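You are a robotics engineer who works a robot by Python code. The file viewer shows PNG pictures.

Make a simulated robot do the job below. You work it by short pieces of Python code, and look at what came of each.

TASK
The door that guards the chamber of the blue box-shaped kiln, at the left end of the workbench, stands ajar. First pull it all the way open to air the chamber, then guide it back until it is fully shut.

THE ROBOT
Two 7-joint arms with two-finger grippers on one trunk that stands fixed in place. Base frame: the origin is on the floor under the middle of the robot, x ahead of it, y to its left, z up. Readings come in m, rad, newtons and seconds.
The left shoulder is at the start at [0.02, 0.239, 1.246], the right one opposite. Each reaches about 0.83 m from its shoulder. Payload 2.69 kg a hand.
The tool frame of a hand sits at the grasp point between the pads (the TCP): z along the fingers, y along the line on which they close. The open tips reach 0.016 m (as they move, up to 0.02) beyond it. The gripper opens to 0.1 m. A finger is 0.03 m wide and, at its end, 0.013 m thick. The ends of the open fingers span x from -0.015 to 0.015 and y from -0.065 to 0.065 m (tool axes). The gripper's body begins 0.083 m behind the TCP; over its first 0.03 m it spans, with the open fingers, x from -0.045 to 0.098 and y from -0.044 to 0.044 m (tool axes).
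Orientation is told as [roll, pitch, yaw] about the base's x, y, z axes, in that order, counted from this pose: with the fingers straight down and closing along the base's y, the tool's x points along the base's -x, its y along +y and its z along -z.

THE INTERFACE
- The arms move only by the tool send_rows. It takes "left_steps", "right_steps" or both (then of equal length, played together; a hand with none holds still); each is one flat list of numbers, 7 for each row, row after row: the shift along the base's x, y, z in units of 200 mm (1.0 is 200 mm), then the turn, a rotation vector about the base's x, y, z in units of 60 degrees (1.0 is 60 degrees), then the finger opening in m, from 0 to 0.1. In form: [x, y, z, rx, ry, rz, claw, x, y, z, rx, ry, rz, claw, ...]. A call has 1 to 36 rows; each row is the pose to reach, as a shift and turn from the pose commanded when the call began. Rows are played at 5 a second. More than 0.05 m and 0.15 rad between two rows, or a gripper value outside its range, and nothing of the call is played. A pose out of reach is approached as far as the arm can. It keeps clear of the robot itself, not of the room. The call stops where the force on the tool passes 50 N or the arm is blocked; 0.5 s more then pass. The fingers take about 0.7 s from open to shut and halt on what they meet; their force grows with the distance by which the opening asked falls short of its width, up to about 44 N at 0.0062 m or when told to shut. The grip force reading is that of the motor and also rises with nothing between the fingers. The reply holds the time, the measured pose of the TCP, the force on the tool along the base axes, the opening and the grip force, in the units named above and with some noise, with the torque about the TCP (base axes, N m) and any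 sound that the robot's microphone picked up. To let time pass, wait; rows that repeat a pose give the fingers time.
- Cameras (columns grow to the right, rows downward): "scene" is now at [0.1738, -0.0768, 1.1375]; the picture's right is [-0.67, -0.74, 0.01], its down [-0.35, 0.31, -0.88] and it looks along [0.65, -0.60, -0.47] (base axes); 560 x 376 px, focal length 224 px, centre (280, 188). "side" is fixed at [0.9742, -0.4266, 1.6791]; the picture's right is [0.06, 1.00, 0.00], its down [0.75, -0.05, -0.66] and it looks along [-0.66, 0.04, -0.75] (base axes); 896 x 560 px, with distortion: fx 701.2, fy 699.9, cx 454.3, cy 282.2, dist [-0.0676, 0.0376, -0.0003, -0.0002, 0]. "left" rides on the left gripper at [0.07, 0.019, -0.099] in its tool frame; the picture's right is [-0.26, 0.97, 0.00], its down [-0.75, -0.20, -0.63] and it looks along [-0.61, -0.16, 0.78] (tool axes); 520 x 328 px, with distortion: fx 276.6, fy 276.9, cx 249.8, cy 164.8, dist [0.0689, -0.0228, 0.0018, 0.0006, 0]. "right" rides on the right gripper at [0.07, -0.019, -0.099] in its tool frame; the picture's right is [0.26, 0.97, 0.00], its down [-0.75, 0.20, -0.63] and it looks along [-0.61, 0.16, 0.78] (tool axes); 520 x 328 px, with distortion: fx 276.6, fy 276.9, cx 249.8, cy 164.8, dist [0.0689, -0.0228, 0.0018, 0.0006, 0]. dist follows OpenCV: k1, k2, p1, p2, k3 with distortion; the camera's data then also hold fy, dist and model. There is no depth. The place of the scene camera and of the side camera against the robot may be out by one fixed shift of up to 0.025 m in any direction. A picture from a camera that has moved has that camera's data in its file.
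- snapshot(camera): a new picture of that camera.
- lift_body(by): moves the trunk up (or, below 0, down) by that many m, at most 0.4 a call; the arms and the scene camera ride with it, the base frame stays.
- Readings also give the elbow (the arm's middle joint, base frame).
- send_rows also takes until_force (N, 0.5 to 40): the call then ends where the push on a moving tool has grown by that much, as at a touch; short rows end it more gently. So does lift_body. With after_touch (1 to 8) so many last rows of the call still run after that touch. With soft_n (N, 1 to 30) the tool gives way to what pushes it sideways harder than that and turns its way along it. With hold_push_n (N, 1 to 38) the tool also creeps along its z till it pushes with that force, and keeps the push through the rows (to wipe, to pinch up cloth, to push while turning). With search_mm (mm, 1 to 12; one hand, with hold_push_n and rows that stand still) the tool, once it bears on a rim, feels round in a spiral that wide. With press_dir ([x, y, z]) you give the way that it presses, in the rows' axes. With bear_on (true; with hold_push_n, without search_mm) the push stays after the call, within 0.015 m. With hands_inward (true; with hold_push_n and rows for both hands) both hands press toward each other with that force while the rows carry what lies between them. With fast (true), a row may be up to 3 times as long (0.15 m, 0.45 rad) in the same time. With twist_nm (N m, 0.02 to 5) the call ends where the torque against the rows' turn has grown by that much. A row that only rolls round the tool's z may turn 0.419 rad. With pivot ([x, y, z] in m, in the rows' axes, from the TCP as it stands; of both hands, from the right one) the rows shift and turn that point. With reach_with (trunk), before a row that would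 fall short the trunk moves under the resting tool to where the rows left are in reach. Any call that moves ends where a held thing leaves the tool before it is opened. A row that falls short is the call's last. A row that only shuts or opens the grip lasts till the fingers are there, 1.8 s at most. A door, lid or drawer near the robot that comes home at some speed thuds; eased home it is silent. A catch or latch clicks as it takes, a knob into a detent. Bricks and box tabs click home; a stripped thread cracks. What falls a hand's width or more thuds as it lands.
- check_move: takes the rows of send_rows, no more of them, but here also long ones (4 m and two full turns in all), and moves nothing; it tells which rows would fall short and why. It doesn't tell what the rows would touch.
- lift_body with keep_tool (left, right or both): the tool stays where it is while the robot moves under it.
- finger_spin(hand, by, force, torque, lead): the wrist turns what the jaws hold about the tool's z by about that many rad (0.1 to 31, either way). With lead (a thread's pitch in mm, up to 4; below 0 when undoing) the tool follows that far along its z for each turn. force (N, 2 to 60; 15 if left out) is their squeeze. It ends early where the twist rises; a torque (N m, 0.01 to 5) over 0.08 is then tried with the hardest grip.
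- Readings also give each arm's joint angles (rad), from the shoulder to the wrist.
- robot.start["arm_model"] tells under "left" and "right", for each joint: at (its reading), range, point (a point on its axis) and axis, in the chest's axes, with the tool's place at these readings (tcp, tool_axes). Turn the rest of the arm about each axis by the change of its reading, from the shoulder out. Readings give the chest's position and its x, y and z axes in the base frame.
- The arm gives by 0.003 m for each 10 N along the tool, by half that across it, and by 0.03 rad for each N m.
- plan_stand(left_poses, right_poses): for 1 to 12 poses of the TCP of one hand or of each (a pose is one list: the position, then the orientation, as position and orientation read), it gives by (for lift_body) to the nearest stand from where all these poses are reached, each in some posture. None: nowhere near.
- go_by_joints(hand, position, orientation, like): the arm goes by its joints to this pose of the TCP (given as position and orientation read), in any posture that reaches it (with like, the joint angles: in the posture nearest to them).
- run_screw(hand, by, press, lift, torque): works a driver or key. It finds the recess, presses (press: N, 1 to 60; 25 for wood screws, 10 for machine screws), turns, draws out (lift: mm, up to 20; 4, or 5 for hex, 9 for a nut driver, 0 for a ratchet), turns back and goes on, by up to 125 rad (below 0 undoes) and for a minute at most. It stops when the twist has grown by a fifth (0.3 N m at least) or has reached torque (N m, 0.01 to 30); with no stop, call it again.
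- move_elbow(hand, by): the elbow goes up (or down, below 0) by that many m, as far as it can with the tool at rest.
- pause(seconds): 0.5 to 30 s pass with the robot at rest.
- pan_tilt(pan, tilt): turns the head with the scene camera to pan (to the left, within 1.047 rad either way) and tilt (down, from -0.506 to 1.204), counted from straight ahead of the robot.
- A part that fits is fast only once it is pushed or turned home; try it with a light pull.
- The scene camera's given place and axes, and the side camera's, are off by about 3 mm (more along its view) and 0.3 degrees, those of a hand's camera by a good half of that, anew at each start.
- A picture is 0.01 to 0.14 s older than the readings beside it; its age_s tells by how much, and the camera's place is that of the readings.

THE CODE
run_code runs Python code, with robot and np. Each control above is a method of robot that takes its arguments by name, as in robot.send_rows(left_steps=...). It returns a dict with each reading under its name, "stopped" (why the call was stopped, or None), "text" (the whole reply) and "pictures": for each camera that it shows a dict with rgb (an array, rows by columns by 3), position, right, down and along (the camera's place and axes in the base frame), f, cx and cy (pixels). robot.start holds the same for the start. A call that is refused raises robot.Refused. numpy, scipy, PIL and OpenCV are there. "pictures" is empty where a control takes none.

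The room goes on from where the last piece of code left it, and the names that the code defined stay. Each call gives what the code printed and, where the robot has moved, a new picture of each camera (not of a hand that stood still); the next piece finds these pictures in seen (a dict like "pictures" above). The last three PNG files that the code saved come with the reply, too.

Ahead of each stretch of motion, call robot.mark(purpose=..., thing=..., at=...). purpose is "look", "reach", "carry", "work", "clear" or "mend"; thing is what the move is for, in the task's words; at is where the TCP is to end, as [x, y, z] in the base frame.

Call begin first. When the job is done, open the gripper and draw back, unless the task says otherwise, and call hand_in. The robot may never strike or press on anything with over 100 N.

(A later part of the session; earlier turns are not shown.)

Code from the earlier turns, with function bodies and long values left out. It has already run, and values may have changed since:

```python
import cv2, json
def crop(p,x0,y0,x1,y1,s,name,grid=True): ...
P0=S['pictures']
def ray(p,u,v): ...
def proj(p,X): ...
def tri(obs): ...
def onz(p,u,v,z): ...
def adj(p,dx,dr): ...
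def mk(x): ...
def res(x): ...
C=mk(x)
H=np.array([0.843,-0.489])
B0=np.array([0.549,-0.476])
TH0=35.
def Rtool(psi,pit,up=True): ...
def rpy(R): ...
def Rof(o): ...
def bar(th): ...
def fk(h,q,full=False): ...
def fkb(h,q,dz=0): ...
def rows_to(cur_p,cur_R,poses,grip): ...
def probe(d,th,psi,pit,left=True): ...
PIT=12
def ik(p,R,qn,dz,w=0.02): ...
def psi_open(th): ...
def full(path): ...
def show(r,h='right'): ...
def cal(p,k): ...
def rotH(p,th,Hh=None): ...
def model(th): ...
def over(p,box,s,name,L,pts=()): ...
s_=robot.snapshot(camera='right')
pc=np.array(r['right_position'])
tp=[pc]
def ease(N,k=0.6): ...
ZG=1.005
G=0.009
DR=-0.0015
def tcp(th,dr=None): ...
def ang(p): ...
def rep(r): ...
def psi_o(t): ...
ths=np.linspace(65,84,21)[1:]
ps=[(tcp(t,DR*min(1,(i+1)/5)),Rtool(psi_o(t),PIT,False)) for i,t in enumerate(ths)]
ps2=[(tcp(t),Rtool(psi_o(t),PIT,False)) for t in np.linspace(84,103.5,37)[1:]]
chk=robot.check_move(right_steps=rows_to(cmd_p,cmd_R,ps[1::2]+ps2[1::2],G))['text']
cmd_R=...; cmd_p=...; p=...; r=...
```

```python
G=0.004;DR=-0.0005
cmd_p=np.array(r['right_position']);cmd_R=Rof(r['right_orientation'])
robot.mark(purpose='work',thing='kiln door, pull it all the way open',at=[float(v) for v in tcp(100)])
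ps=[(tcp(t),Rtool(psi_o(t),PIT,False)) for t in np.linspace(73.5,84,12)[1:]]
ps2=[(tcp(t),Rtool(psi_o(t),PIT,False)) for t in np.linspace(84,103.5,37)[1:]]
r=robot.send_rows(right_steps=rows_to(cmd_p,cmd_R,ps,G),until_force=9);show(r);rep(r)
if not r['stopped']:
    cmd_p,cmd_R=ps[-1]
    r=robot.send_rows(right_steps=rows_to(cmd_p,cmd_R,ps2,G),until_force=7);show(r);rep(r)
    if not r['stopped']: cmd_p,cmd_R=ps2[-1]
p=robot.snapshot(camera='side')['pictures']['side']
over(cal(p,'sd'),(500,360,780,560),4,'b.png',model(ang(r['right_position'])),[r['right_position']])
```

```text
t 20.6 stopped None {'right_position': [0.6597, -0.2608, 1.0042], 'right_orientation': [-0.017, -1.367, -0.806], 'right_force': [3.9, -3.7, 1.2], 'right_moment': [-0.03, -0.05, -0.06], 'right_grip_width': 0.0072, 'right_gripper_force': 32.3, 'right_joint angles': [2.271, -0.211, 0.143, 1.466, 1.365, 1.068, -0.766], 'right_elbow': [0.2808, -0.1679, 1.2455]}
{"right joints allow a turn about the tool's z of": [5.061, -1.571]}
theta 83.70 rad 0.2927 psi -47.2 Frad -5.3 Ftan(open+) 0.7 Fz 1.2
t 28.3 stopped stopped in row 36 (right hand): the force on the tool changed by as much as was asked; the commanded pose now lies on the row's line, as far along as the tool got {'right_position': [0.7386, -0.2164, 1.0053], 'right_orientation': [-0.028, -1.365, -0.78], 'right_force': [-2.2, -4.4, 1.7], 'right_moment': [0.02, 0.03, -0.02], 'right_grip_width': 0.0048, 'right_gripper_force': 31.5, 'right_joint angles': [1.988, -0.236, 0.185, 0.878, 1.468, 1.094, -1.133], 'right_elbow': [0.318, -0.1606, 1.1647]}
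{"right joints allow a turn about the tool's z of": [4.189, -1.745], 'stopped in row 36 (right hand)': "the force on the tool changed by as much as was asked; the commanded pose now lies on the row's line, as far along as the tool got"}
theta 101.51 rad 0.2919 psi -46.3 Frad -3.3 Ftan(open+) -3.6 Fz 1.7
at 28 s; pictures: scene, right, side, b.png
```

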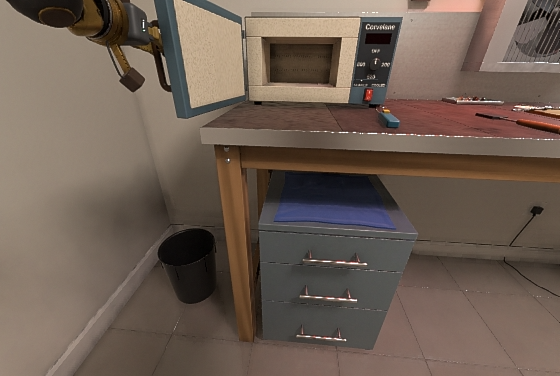

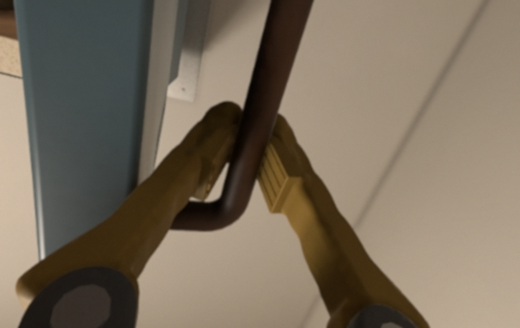

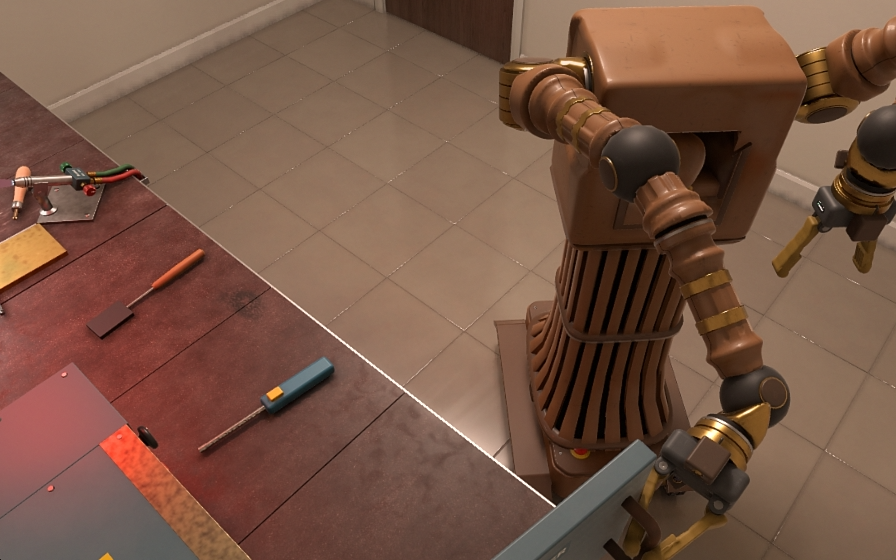

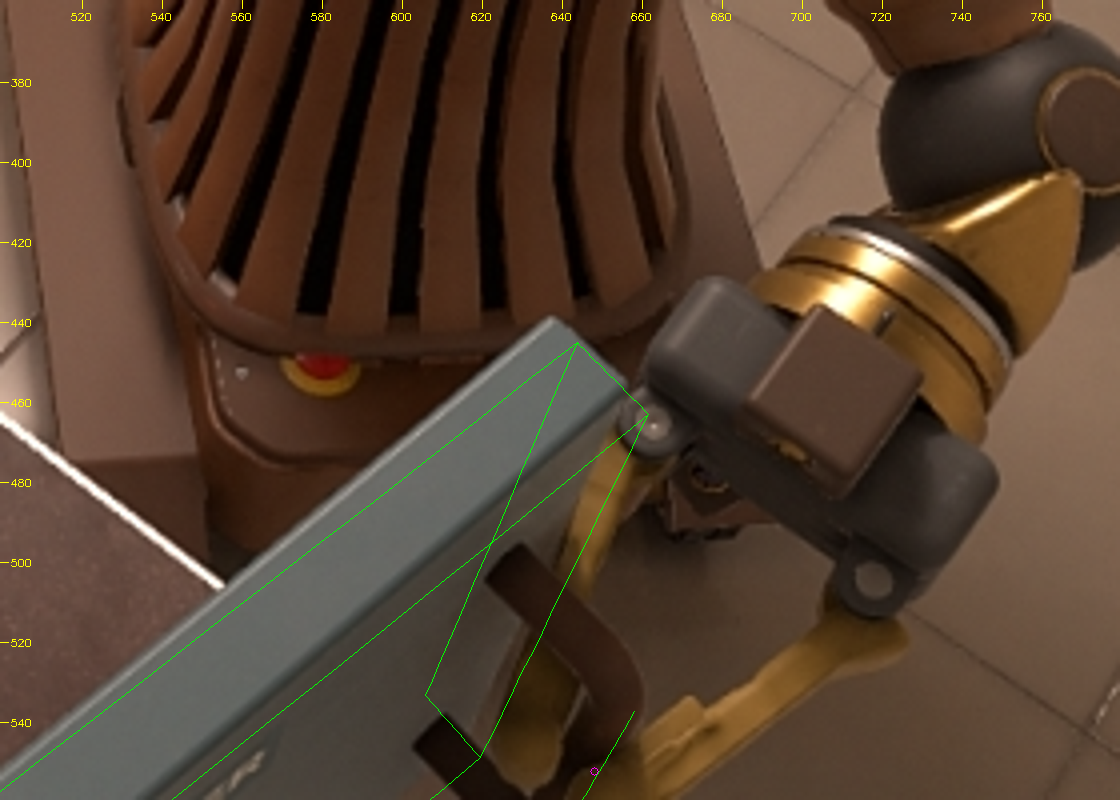

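```python
P2=dict(seen)
sdc=cal(P2['side'],'sd')
a=onz(sdc,637.7,438.2,1.0966);b=onz(sdc,500,551,1.0966);c=onz(sdc,656,457,1.0966)
print(a,b,c,'door angle',44.85-np.degrees(np.arctan2((b-a)[1],(b-a)[0])))
for th in(99,100,101): print(th,rotH([0.5302,-0.5428,1.0966],th),rotH([0.5267,-0.5198,1.0966],th))
g0=cv2.cvtColor(P0['side']['rgb'][350:560,0:260],cv2.COLOR_RGB2GRAY).astype(np.float32);g1=cv2.cvtColor(P2['side']['rgb'][350:560,0:260],cv2.COLOR_RGB2GRAY).astype(np.float32)
print('kiln shift px',cv2.phaseCorrelate(g0[:,:150],g1[:,:150]))
pc=np.array(r['right_position']);Rc=Rof(r['right_orientation'])
print('door corner in tool',Rc.T@(np.r_[c[:2],1.01]-pc),'bar in tool',Rc.T@(np.r_[bar(100),1.005]-pc))
over(cal(P2['scene'],'sc'),(80,0,420,150),3,'c.png',model(100),[pc])
crop(P2['right'],0,0,370,328,3,'a.png')
```

```text
[ 0.6614 -0.2276  1.0966] [ 0.7605 -0.3702  1.0966] [ 0.6821 -0.2149  1.0966] door angle 100.03960332125476
99 [ 0.6575 -0.2314  1.0966] [ 0.6767 -0.2182  1.0966]
100 [ 0.662  -0.2282  1.0966] [ 0.6814 -0.2154  1.0966]
101 [ 0.6666 -0.2251  1.0966] [ 0.6862 -0.2126  1.0966]
kiln shift px ((0.020773384424998653, 0.011022653652688064), 1.012785554462009)
door corner in tool [ 0.0038 -0.0398 -0.0402] bar in tool [ 0.0014 -0.0063 -0.0049]
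at 28 s; pictures: c.png, a.png
```

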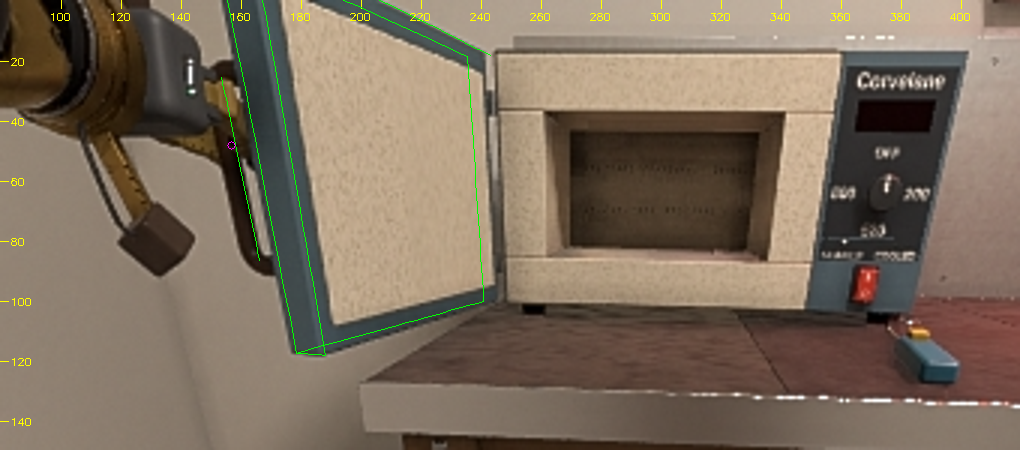

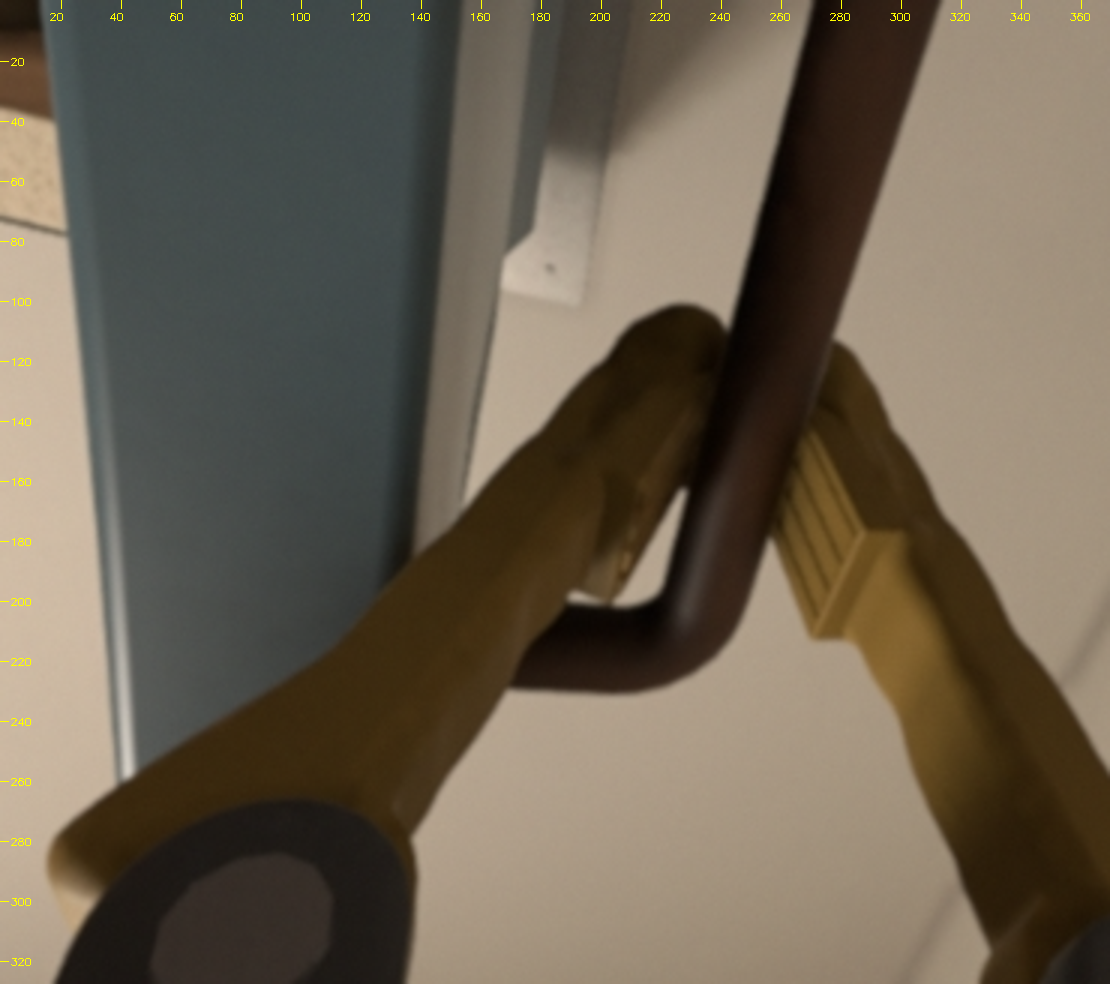

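```python
r=robot.pause(seconds=2);show(r);rep(r)
cmd_p=np.array(r['right_position']);cmd_R=Rof(r['right_orientation']);th1=ang(cmd_p)
v=cmd_p[:2]-H;e=v/np.linalg.norm(v);Ft=np.array(r.get('right_mean force',r['right_force']))[:2]@np.array([e[1],-e[0]]);print('mean Ftan',Ft)
G=0.001;DR=0.0
def psi_c(t): return np.interp(t,[5,th1],[0,-46.3])
ths=th1+(5-th1)*ease(36,0.7)
ps=[(tcp(t,-0.0024*max(0,1-(i+1)/6)),Rtool(psi_c(t),PIT,False)) for i,t in enumerate(ths)]
chk=robot.check_move(right_steps=rows_to(cmd_p,cmd_R,ps[1::2]+[(tcp(-2.5),Rtool(0,PIT,False))],G))['text'];print(chk)
if chk.startswith('every') and Ft<-2:
    robot.mark(purpose='work',thing='kiln door, guide it back shut',at=[float(v) for v in tcp(0)])
    r=robot.send_rows(right_steps=rows_to(cmd_p,cmd_R,ps,G));show(r);rep(r)
    if not r['stopped']: cmd_p,cmd_R=ps[-1]
    p=robot.snapshot(camera='side')['pictures']['side']
    over(cal(p,'sd'),(60,320,340,560),4,'b.png',model(ang(r['right_position'])),[r['right_position']])
```

```text
t 30.3 stopped None {'right_position': [0.7386, -0.2164, 1.0052], 'right_orientation': [-0.007, -1.364, -0.796], 'right_force': [-1.0, -6.5, -0.1], 'right_mean force': [-0.53, -5.25, 0.29], 'right_moment': [-0.08, 0.08, -0.03], 'right_grip_width': 0.0048, 'right_gripper_force': 31.2, 'right_joint angles': [1.991, -0.236, 0.185, 0.885, 1.464, 1.091, -1.124], 'right_elbow': [0.3172, -0.1589, 1.169]}
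{'left_mean force': [0.21, 0.14, -0.21], 'right_mean force': [-0.53, -5.25, 0.29]}
theta 101.51 rad 0.2919 psi -46.0 Frad -5.7 Ftan(open+) -3.3 Fz -0.1
mean Ftan -2.3725922280859355
every row is in reach
t 37.9 stopped None {'right_position': [0.5875, -0.6179, 1.0051], 'right_orientation': [0.019, -1.364, 0.001], 'right_force': [14.4, 7.4, 0.1], 'right_moment': [0.09, -0.15, 0.07], 'right_grip_width': 0.0028, 'right_gripper_force': 30.1, 'right_joint angles': [2.618, 0.991, -0.234, 1.372, -1.587, 0.522, 0.665], 'right_elbow': [0.1294, -0.5114, 1.2003]}
{"right joints allow a turn about the tool's z of": [2.269, -4.363]}
theta 5.70 rad 0.2862 psi 1.2 Frad -16.2 Ftan(open+) 0.1 Fz 0.1
at 38 s; pictures: scene, right, side, b.png
```

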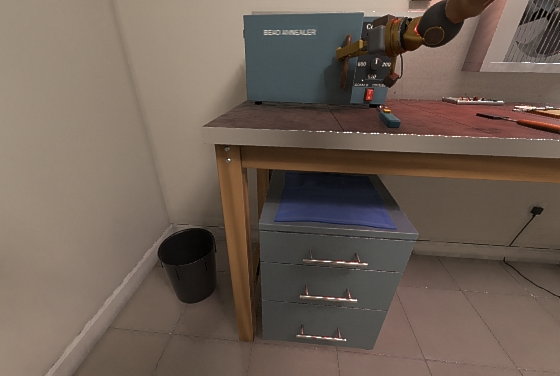

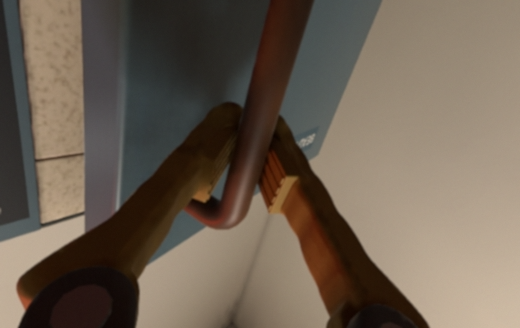

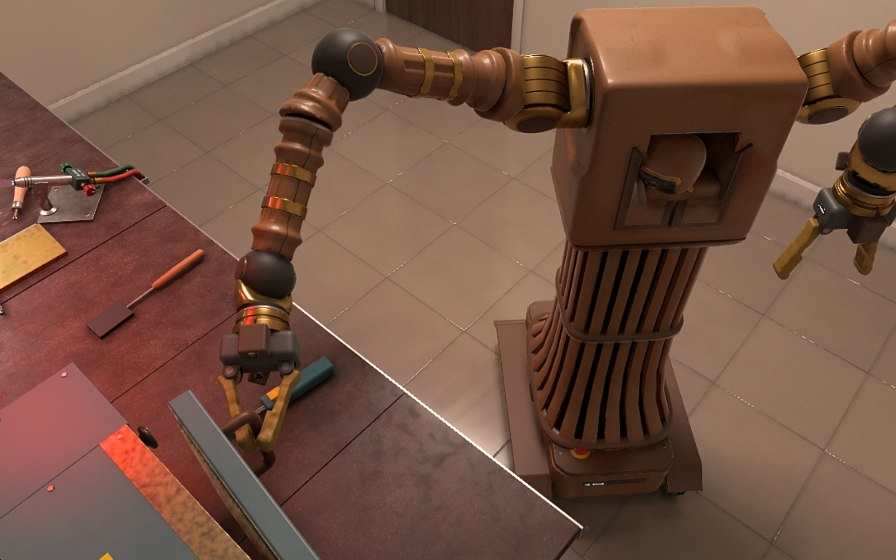

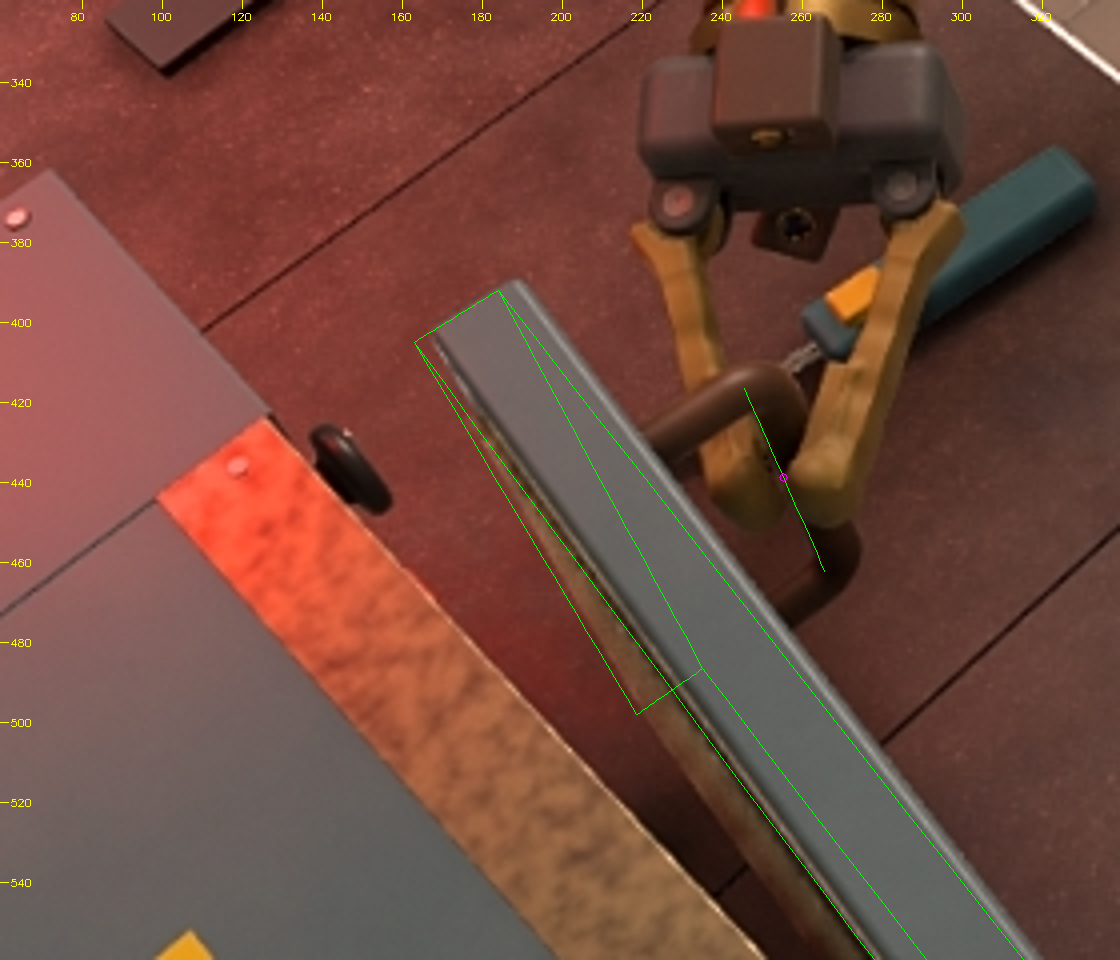

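```python
robot.mark(purpose='work',thing='kiln door, ease it fully shut',at=[float(v) for v in tcp(-1,-0.008)])
ps=[(tcp(t,-0.004*(i+1)/4),Rtool(5-t,PIT,False)) for i,t in enumerate(np.linspace(5,1.5,5)[1:])]
ps2=[(tcp(t,-0.004),Rtool(min(5-t,6.5),PIT,False)) for t in np.linspace(1.5,-5,23)[1:]]
chk=robot.check_move(right_steps=rows_to(cmd_p,cmd_R,ps+ps2,G))['text'];print(chk)
if chk.startswith('every'):
    r=robot.send_rows(right_steps=rows_to(cmd_p,cmd_R,ps,G));show(r);rep(r)
    if not r['stopped']:
        cmd_p,cmd_R=ps[-1]
        r=robot.send_rows(right_steps=rows_to(cmd_p,cmd_R,ps2,G),until_force=8);show(r);rep(r)
    p=robot.snapshot(camera='side')['pictures']['side']
    over(cal(p,'sd'),(60,320,340,560),4,'b.png',[],[r['right_position']])
```

```text
every row is in reach
t 39.1 stopped None {'right_position': [0.5972, -0.6356, 1.005], 'right_orientation': [0.022, -1.366, 0.057], 'right_force': [7.2, 1.2, -0.8], 'right_moment': [0.11, -0.12, 0.01], 'right_grip_width': 0.0028, 'right_gripper_force': 29.6, 'right_joint angles': [2.471, 0.951, -0.223, 1.196, -1.719, 0.661, 0.888], 'right_elbow': [0.1563, -0.5027, 1.1919]}
{"right joints allow a turn about the tool's z of": [2.094, -4.363]}
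theta 1.66 rad 0.2862 psi 4.6 Frad -6.8 Ftan(open+) -2.7 Fz -0.8
t 42.4 stopped stopped in row 14 (right hand): the force on the tool changed by as much as was asked; the commanded pose now lies on the row's line, as far along as the tool got {'right_position': [0.6053, -0.6468, 1.0057], 'right_orientation': [0.025, -1.365, 0.112], 'right_force': [2.8, 1.4, 0.0], 'right_moment': [0.03, 0.02, -0.02], 'right_grip_width': 0.0028, 'right_gripper_force': 29.9, 'right_joint angles': [2.332, 0.923, -0.211, 1.021, -1.782, 0.791, 1.045], 'right_elbow': [0.1774, -0.5002, 1.1751]}
{"right joints allow a turn about the tool's z of": [1.92, -4.363], 'heard': 'click', 'stopped in row 14 (right hand)': "the force on the tool changed by as much as was asked; the commanded pose now lies on the row's line, as far along as the tool got"}
theta -1.11 rad 0.2853 psi 7.9 Frad -3.1 Ftan(open+) -0.4 Fz 0.0
at 42 s; pictures: scene, right, side, b.png
```

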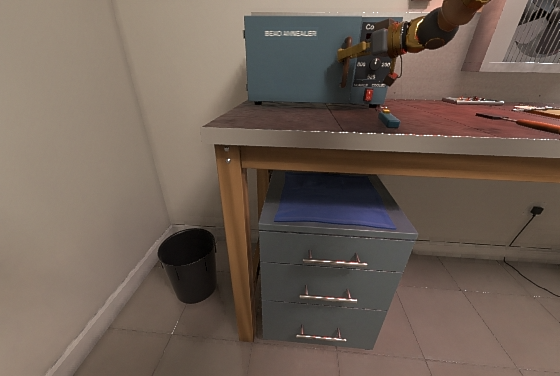

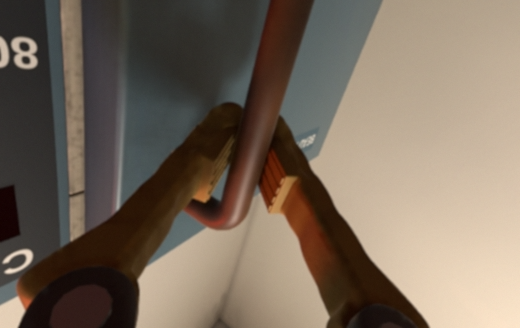

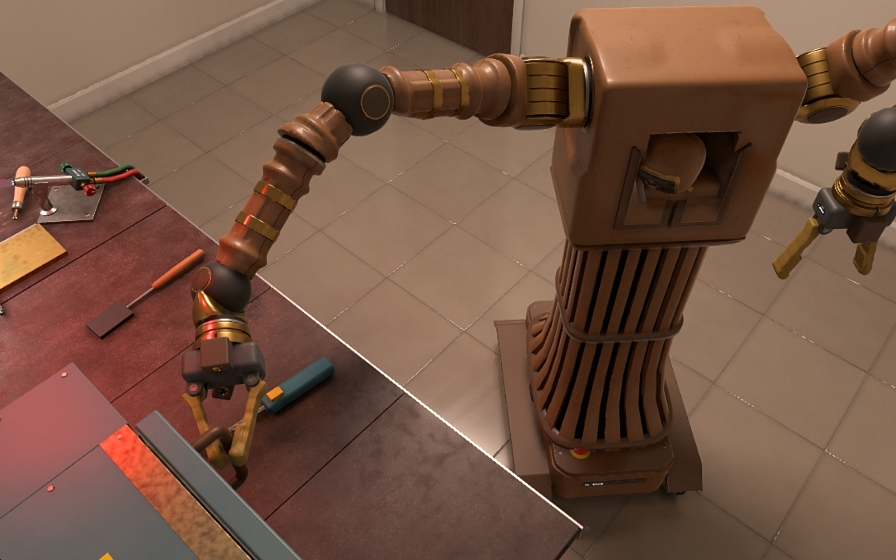

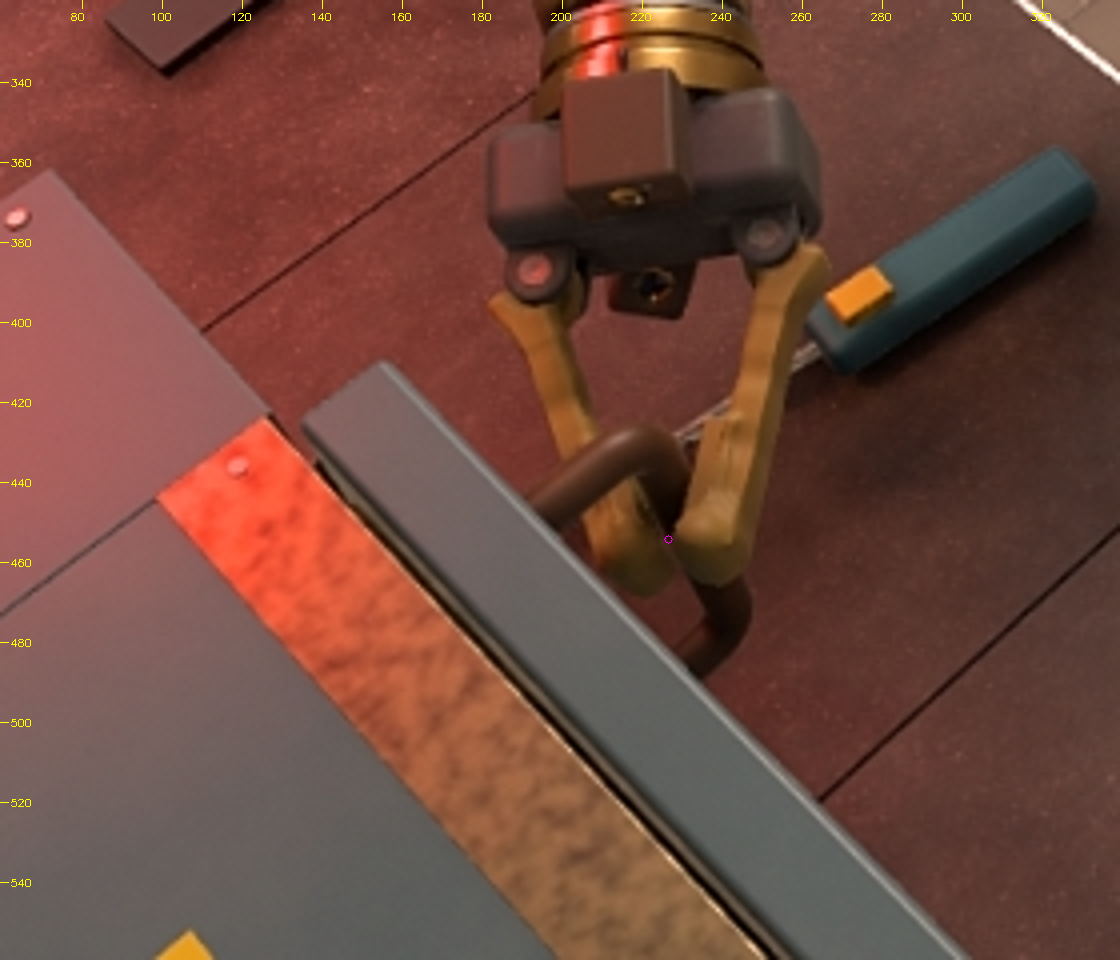

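```python
def dirn(a,b):
    A=onz(C['sd'],*a,1.0966);B=onz(C['sd'],*b,1.0966);return np.degrees(np.arctan2((B-A)[1],(B-A)[0]))
k=dirn((126,423.5),(250.5,559));a1=k-dirn((134.8,424),(258.5,559));a2=k-dirn((155.5,409.5),(302,559));print(a1,a2)
if abs(a1)<0.7:
    cmd_p=np.array(r['right_position']);cmd_R=Rof(r['right_orientation']);z=cmd_R[:,2]
    d=[0,0.002,0.012,0.03,0.055,0.085,0.115,0.14,0.157,0.165]
    side=[0,0,0,0,0.002,0.008,0.018,0.03,0.04,0.045]
    ps=[(cmd_p-z*a+np.array([0,b,0]),cmd_R) for a,b in zip(d,side)]
    g=[0.026,0.026,0.026,0.028,0.04,0.06,0.08,0.1,0.1,0.1]
    chk=robot.check_move(right_steps=rows_to(cmd_p,cmd_R,ps,g))['text'];print(chk)
    if chk.startswith('every'):
        robot.mark(purpose='clear',thing='handle of the kiln door',at=[float(v) for v in ps[-1][0]])
        r=robot.send_rows(right_steps=rows_to(cmd_p,cmd_R,ps,g));show(r)
        p=robot.snapshot(camera='side')['pictures']['side'];crop(p,60,320,340,560,4,'b.png')
        p=robot.snapshot(camera='scene')['pictures']['scene'];crop(p,220,0,450,140,5,'c.png')
```

```text
0.28425047325577424 -0.25359159404702325
every row is in reach
t 45.2 stopped None {'right_position': [0.4419, -0.6267, 1.0385], 'right_orientation': [0.015, -1.364, 0.106], 'right_force': [0.1, 0.4, 0.3], 'right_moment': [0.01, -0.03, 0.0], 'right_grip_width': 0.1001, 'right_gripper_force': 0.1, 'right_joint angles': [2.892, 0.714, -0.944, 1.672, -1.553, 1.072, 0.737], 'right_elbow': [0.094, -0.47, 1.2827]}
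{"right joints allow a turn about the tool's z of": [2.094, -4.363]}
at 45 s; pictures: scene, right, side, b.png, c.png
```

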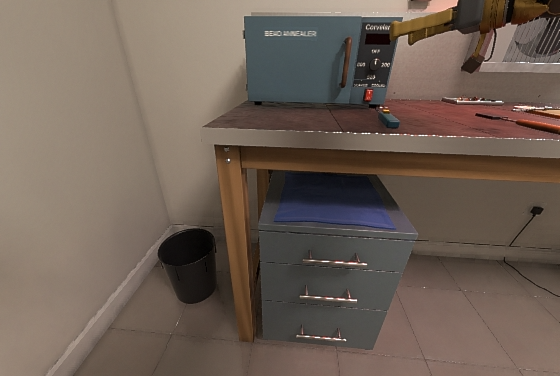

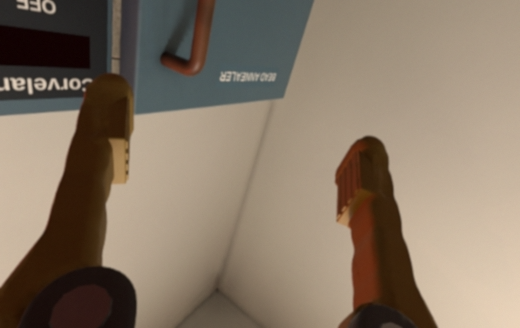

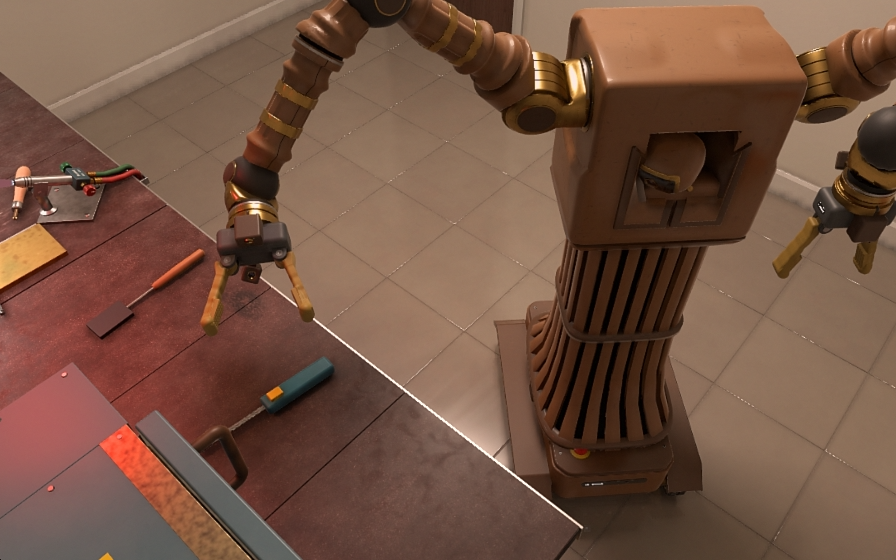

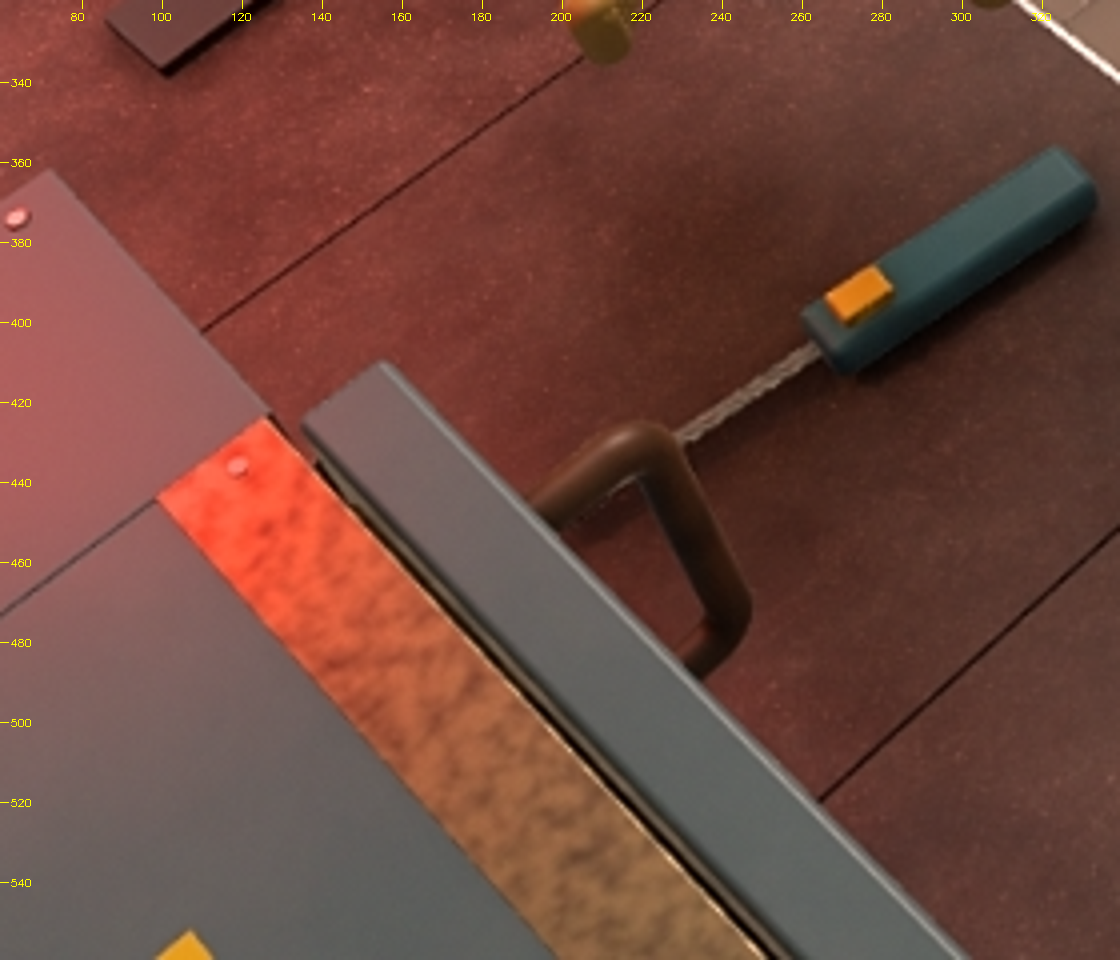

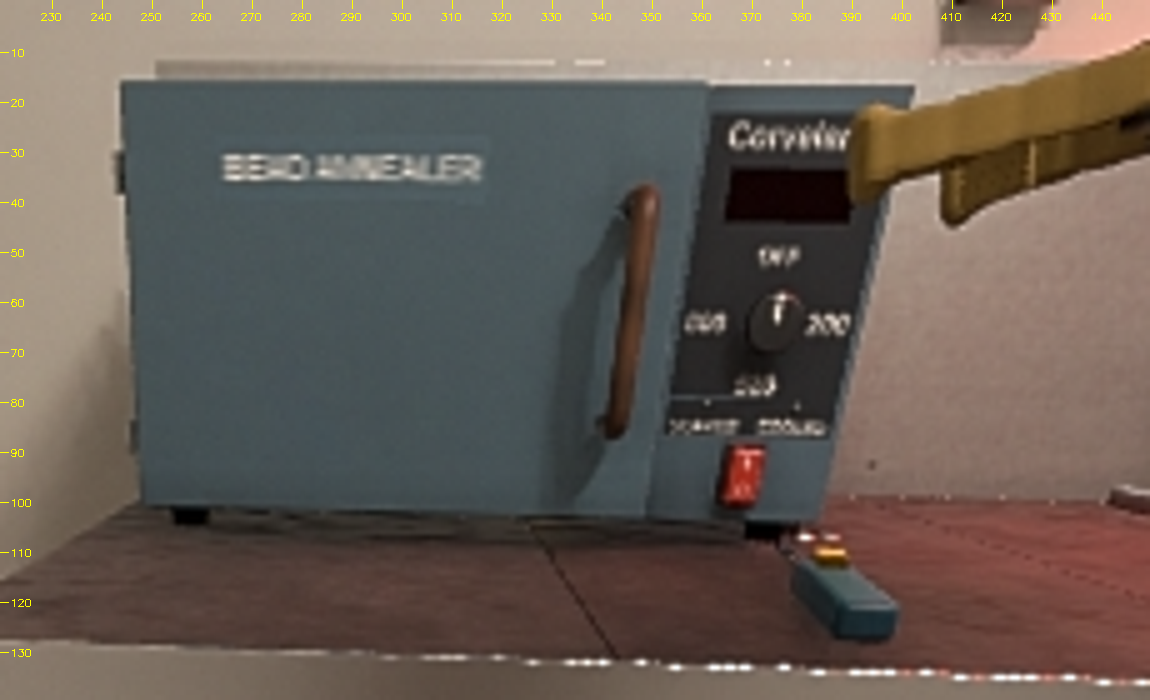

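Request:
hand_in()

```text
Handed in.
```

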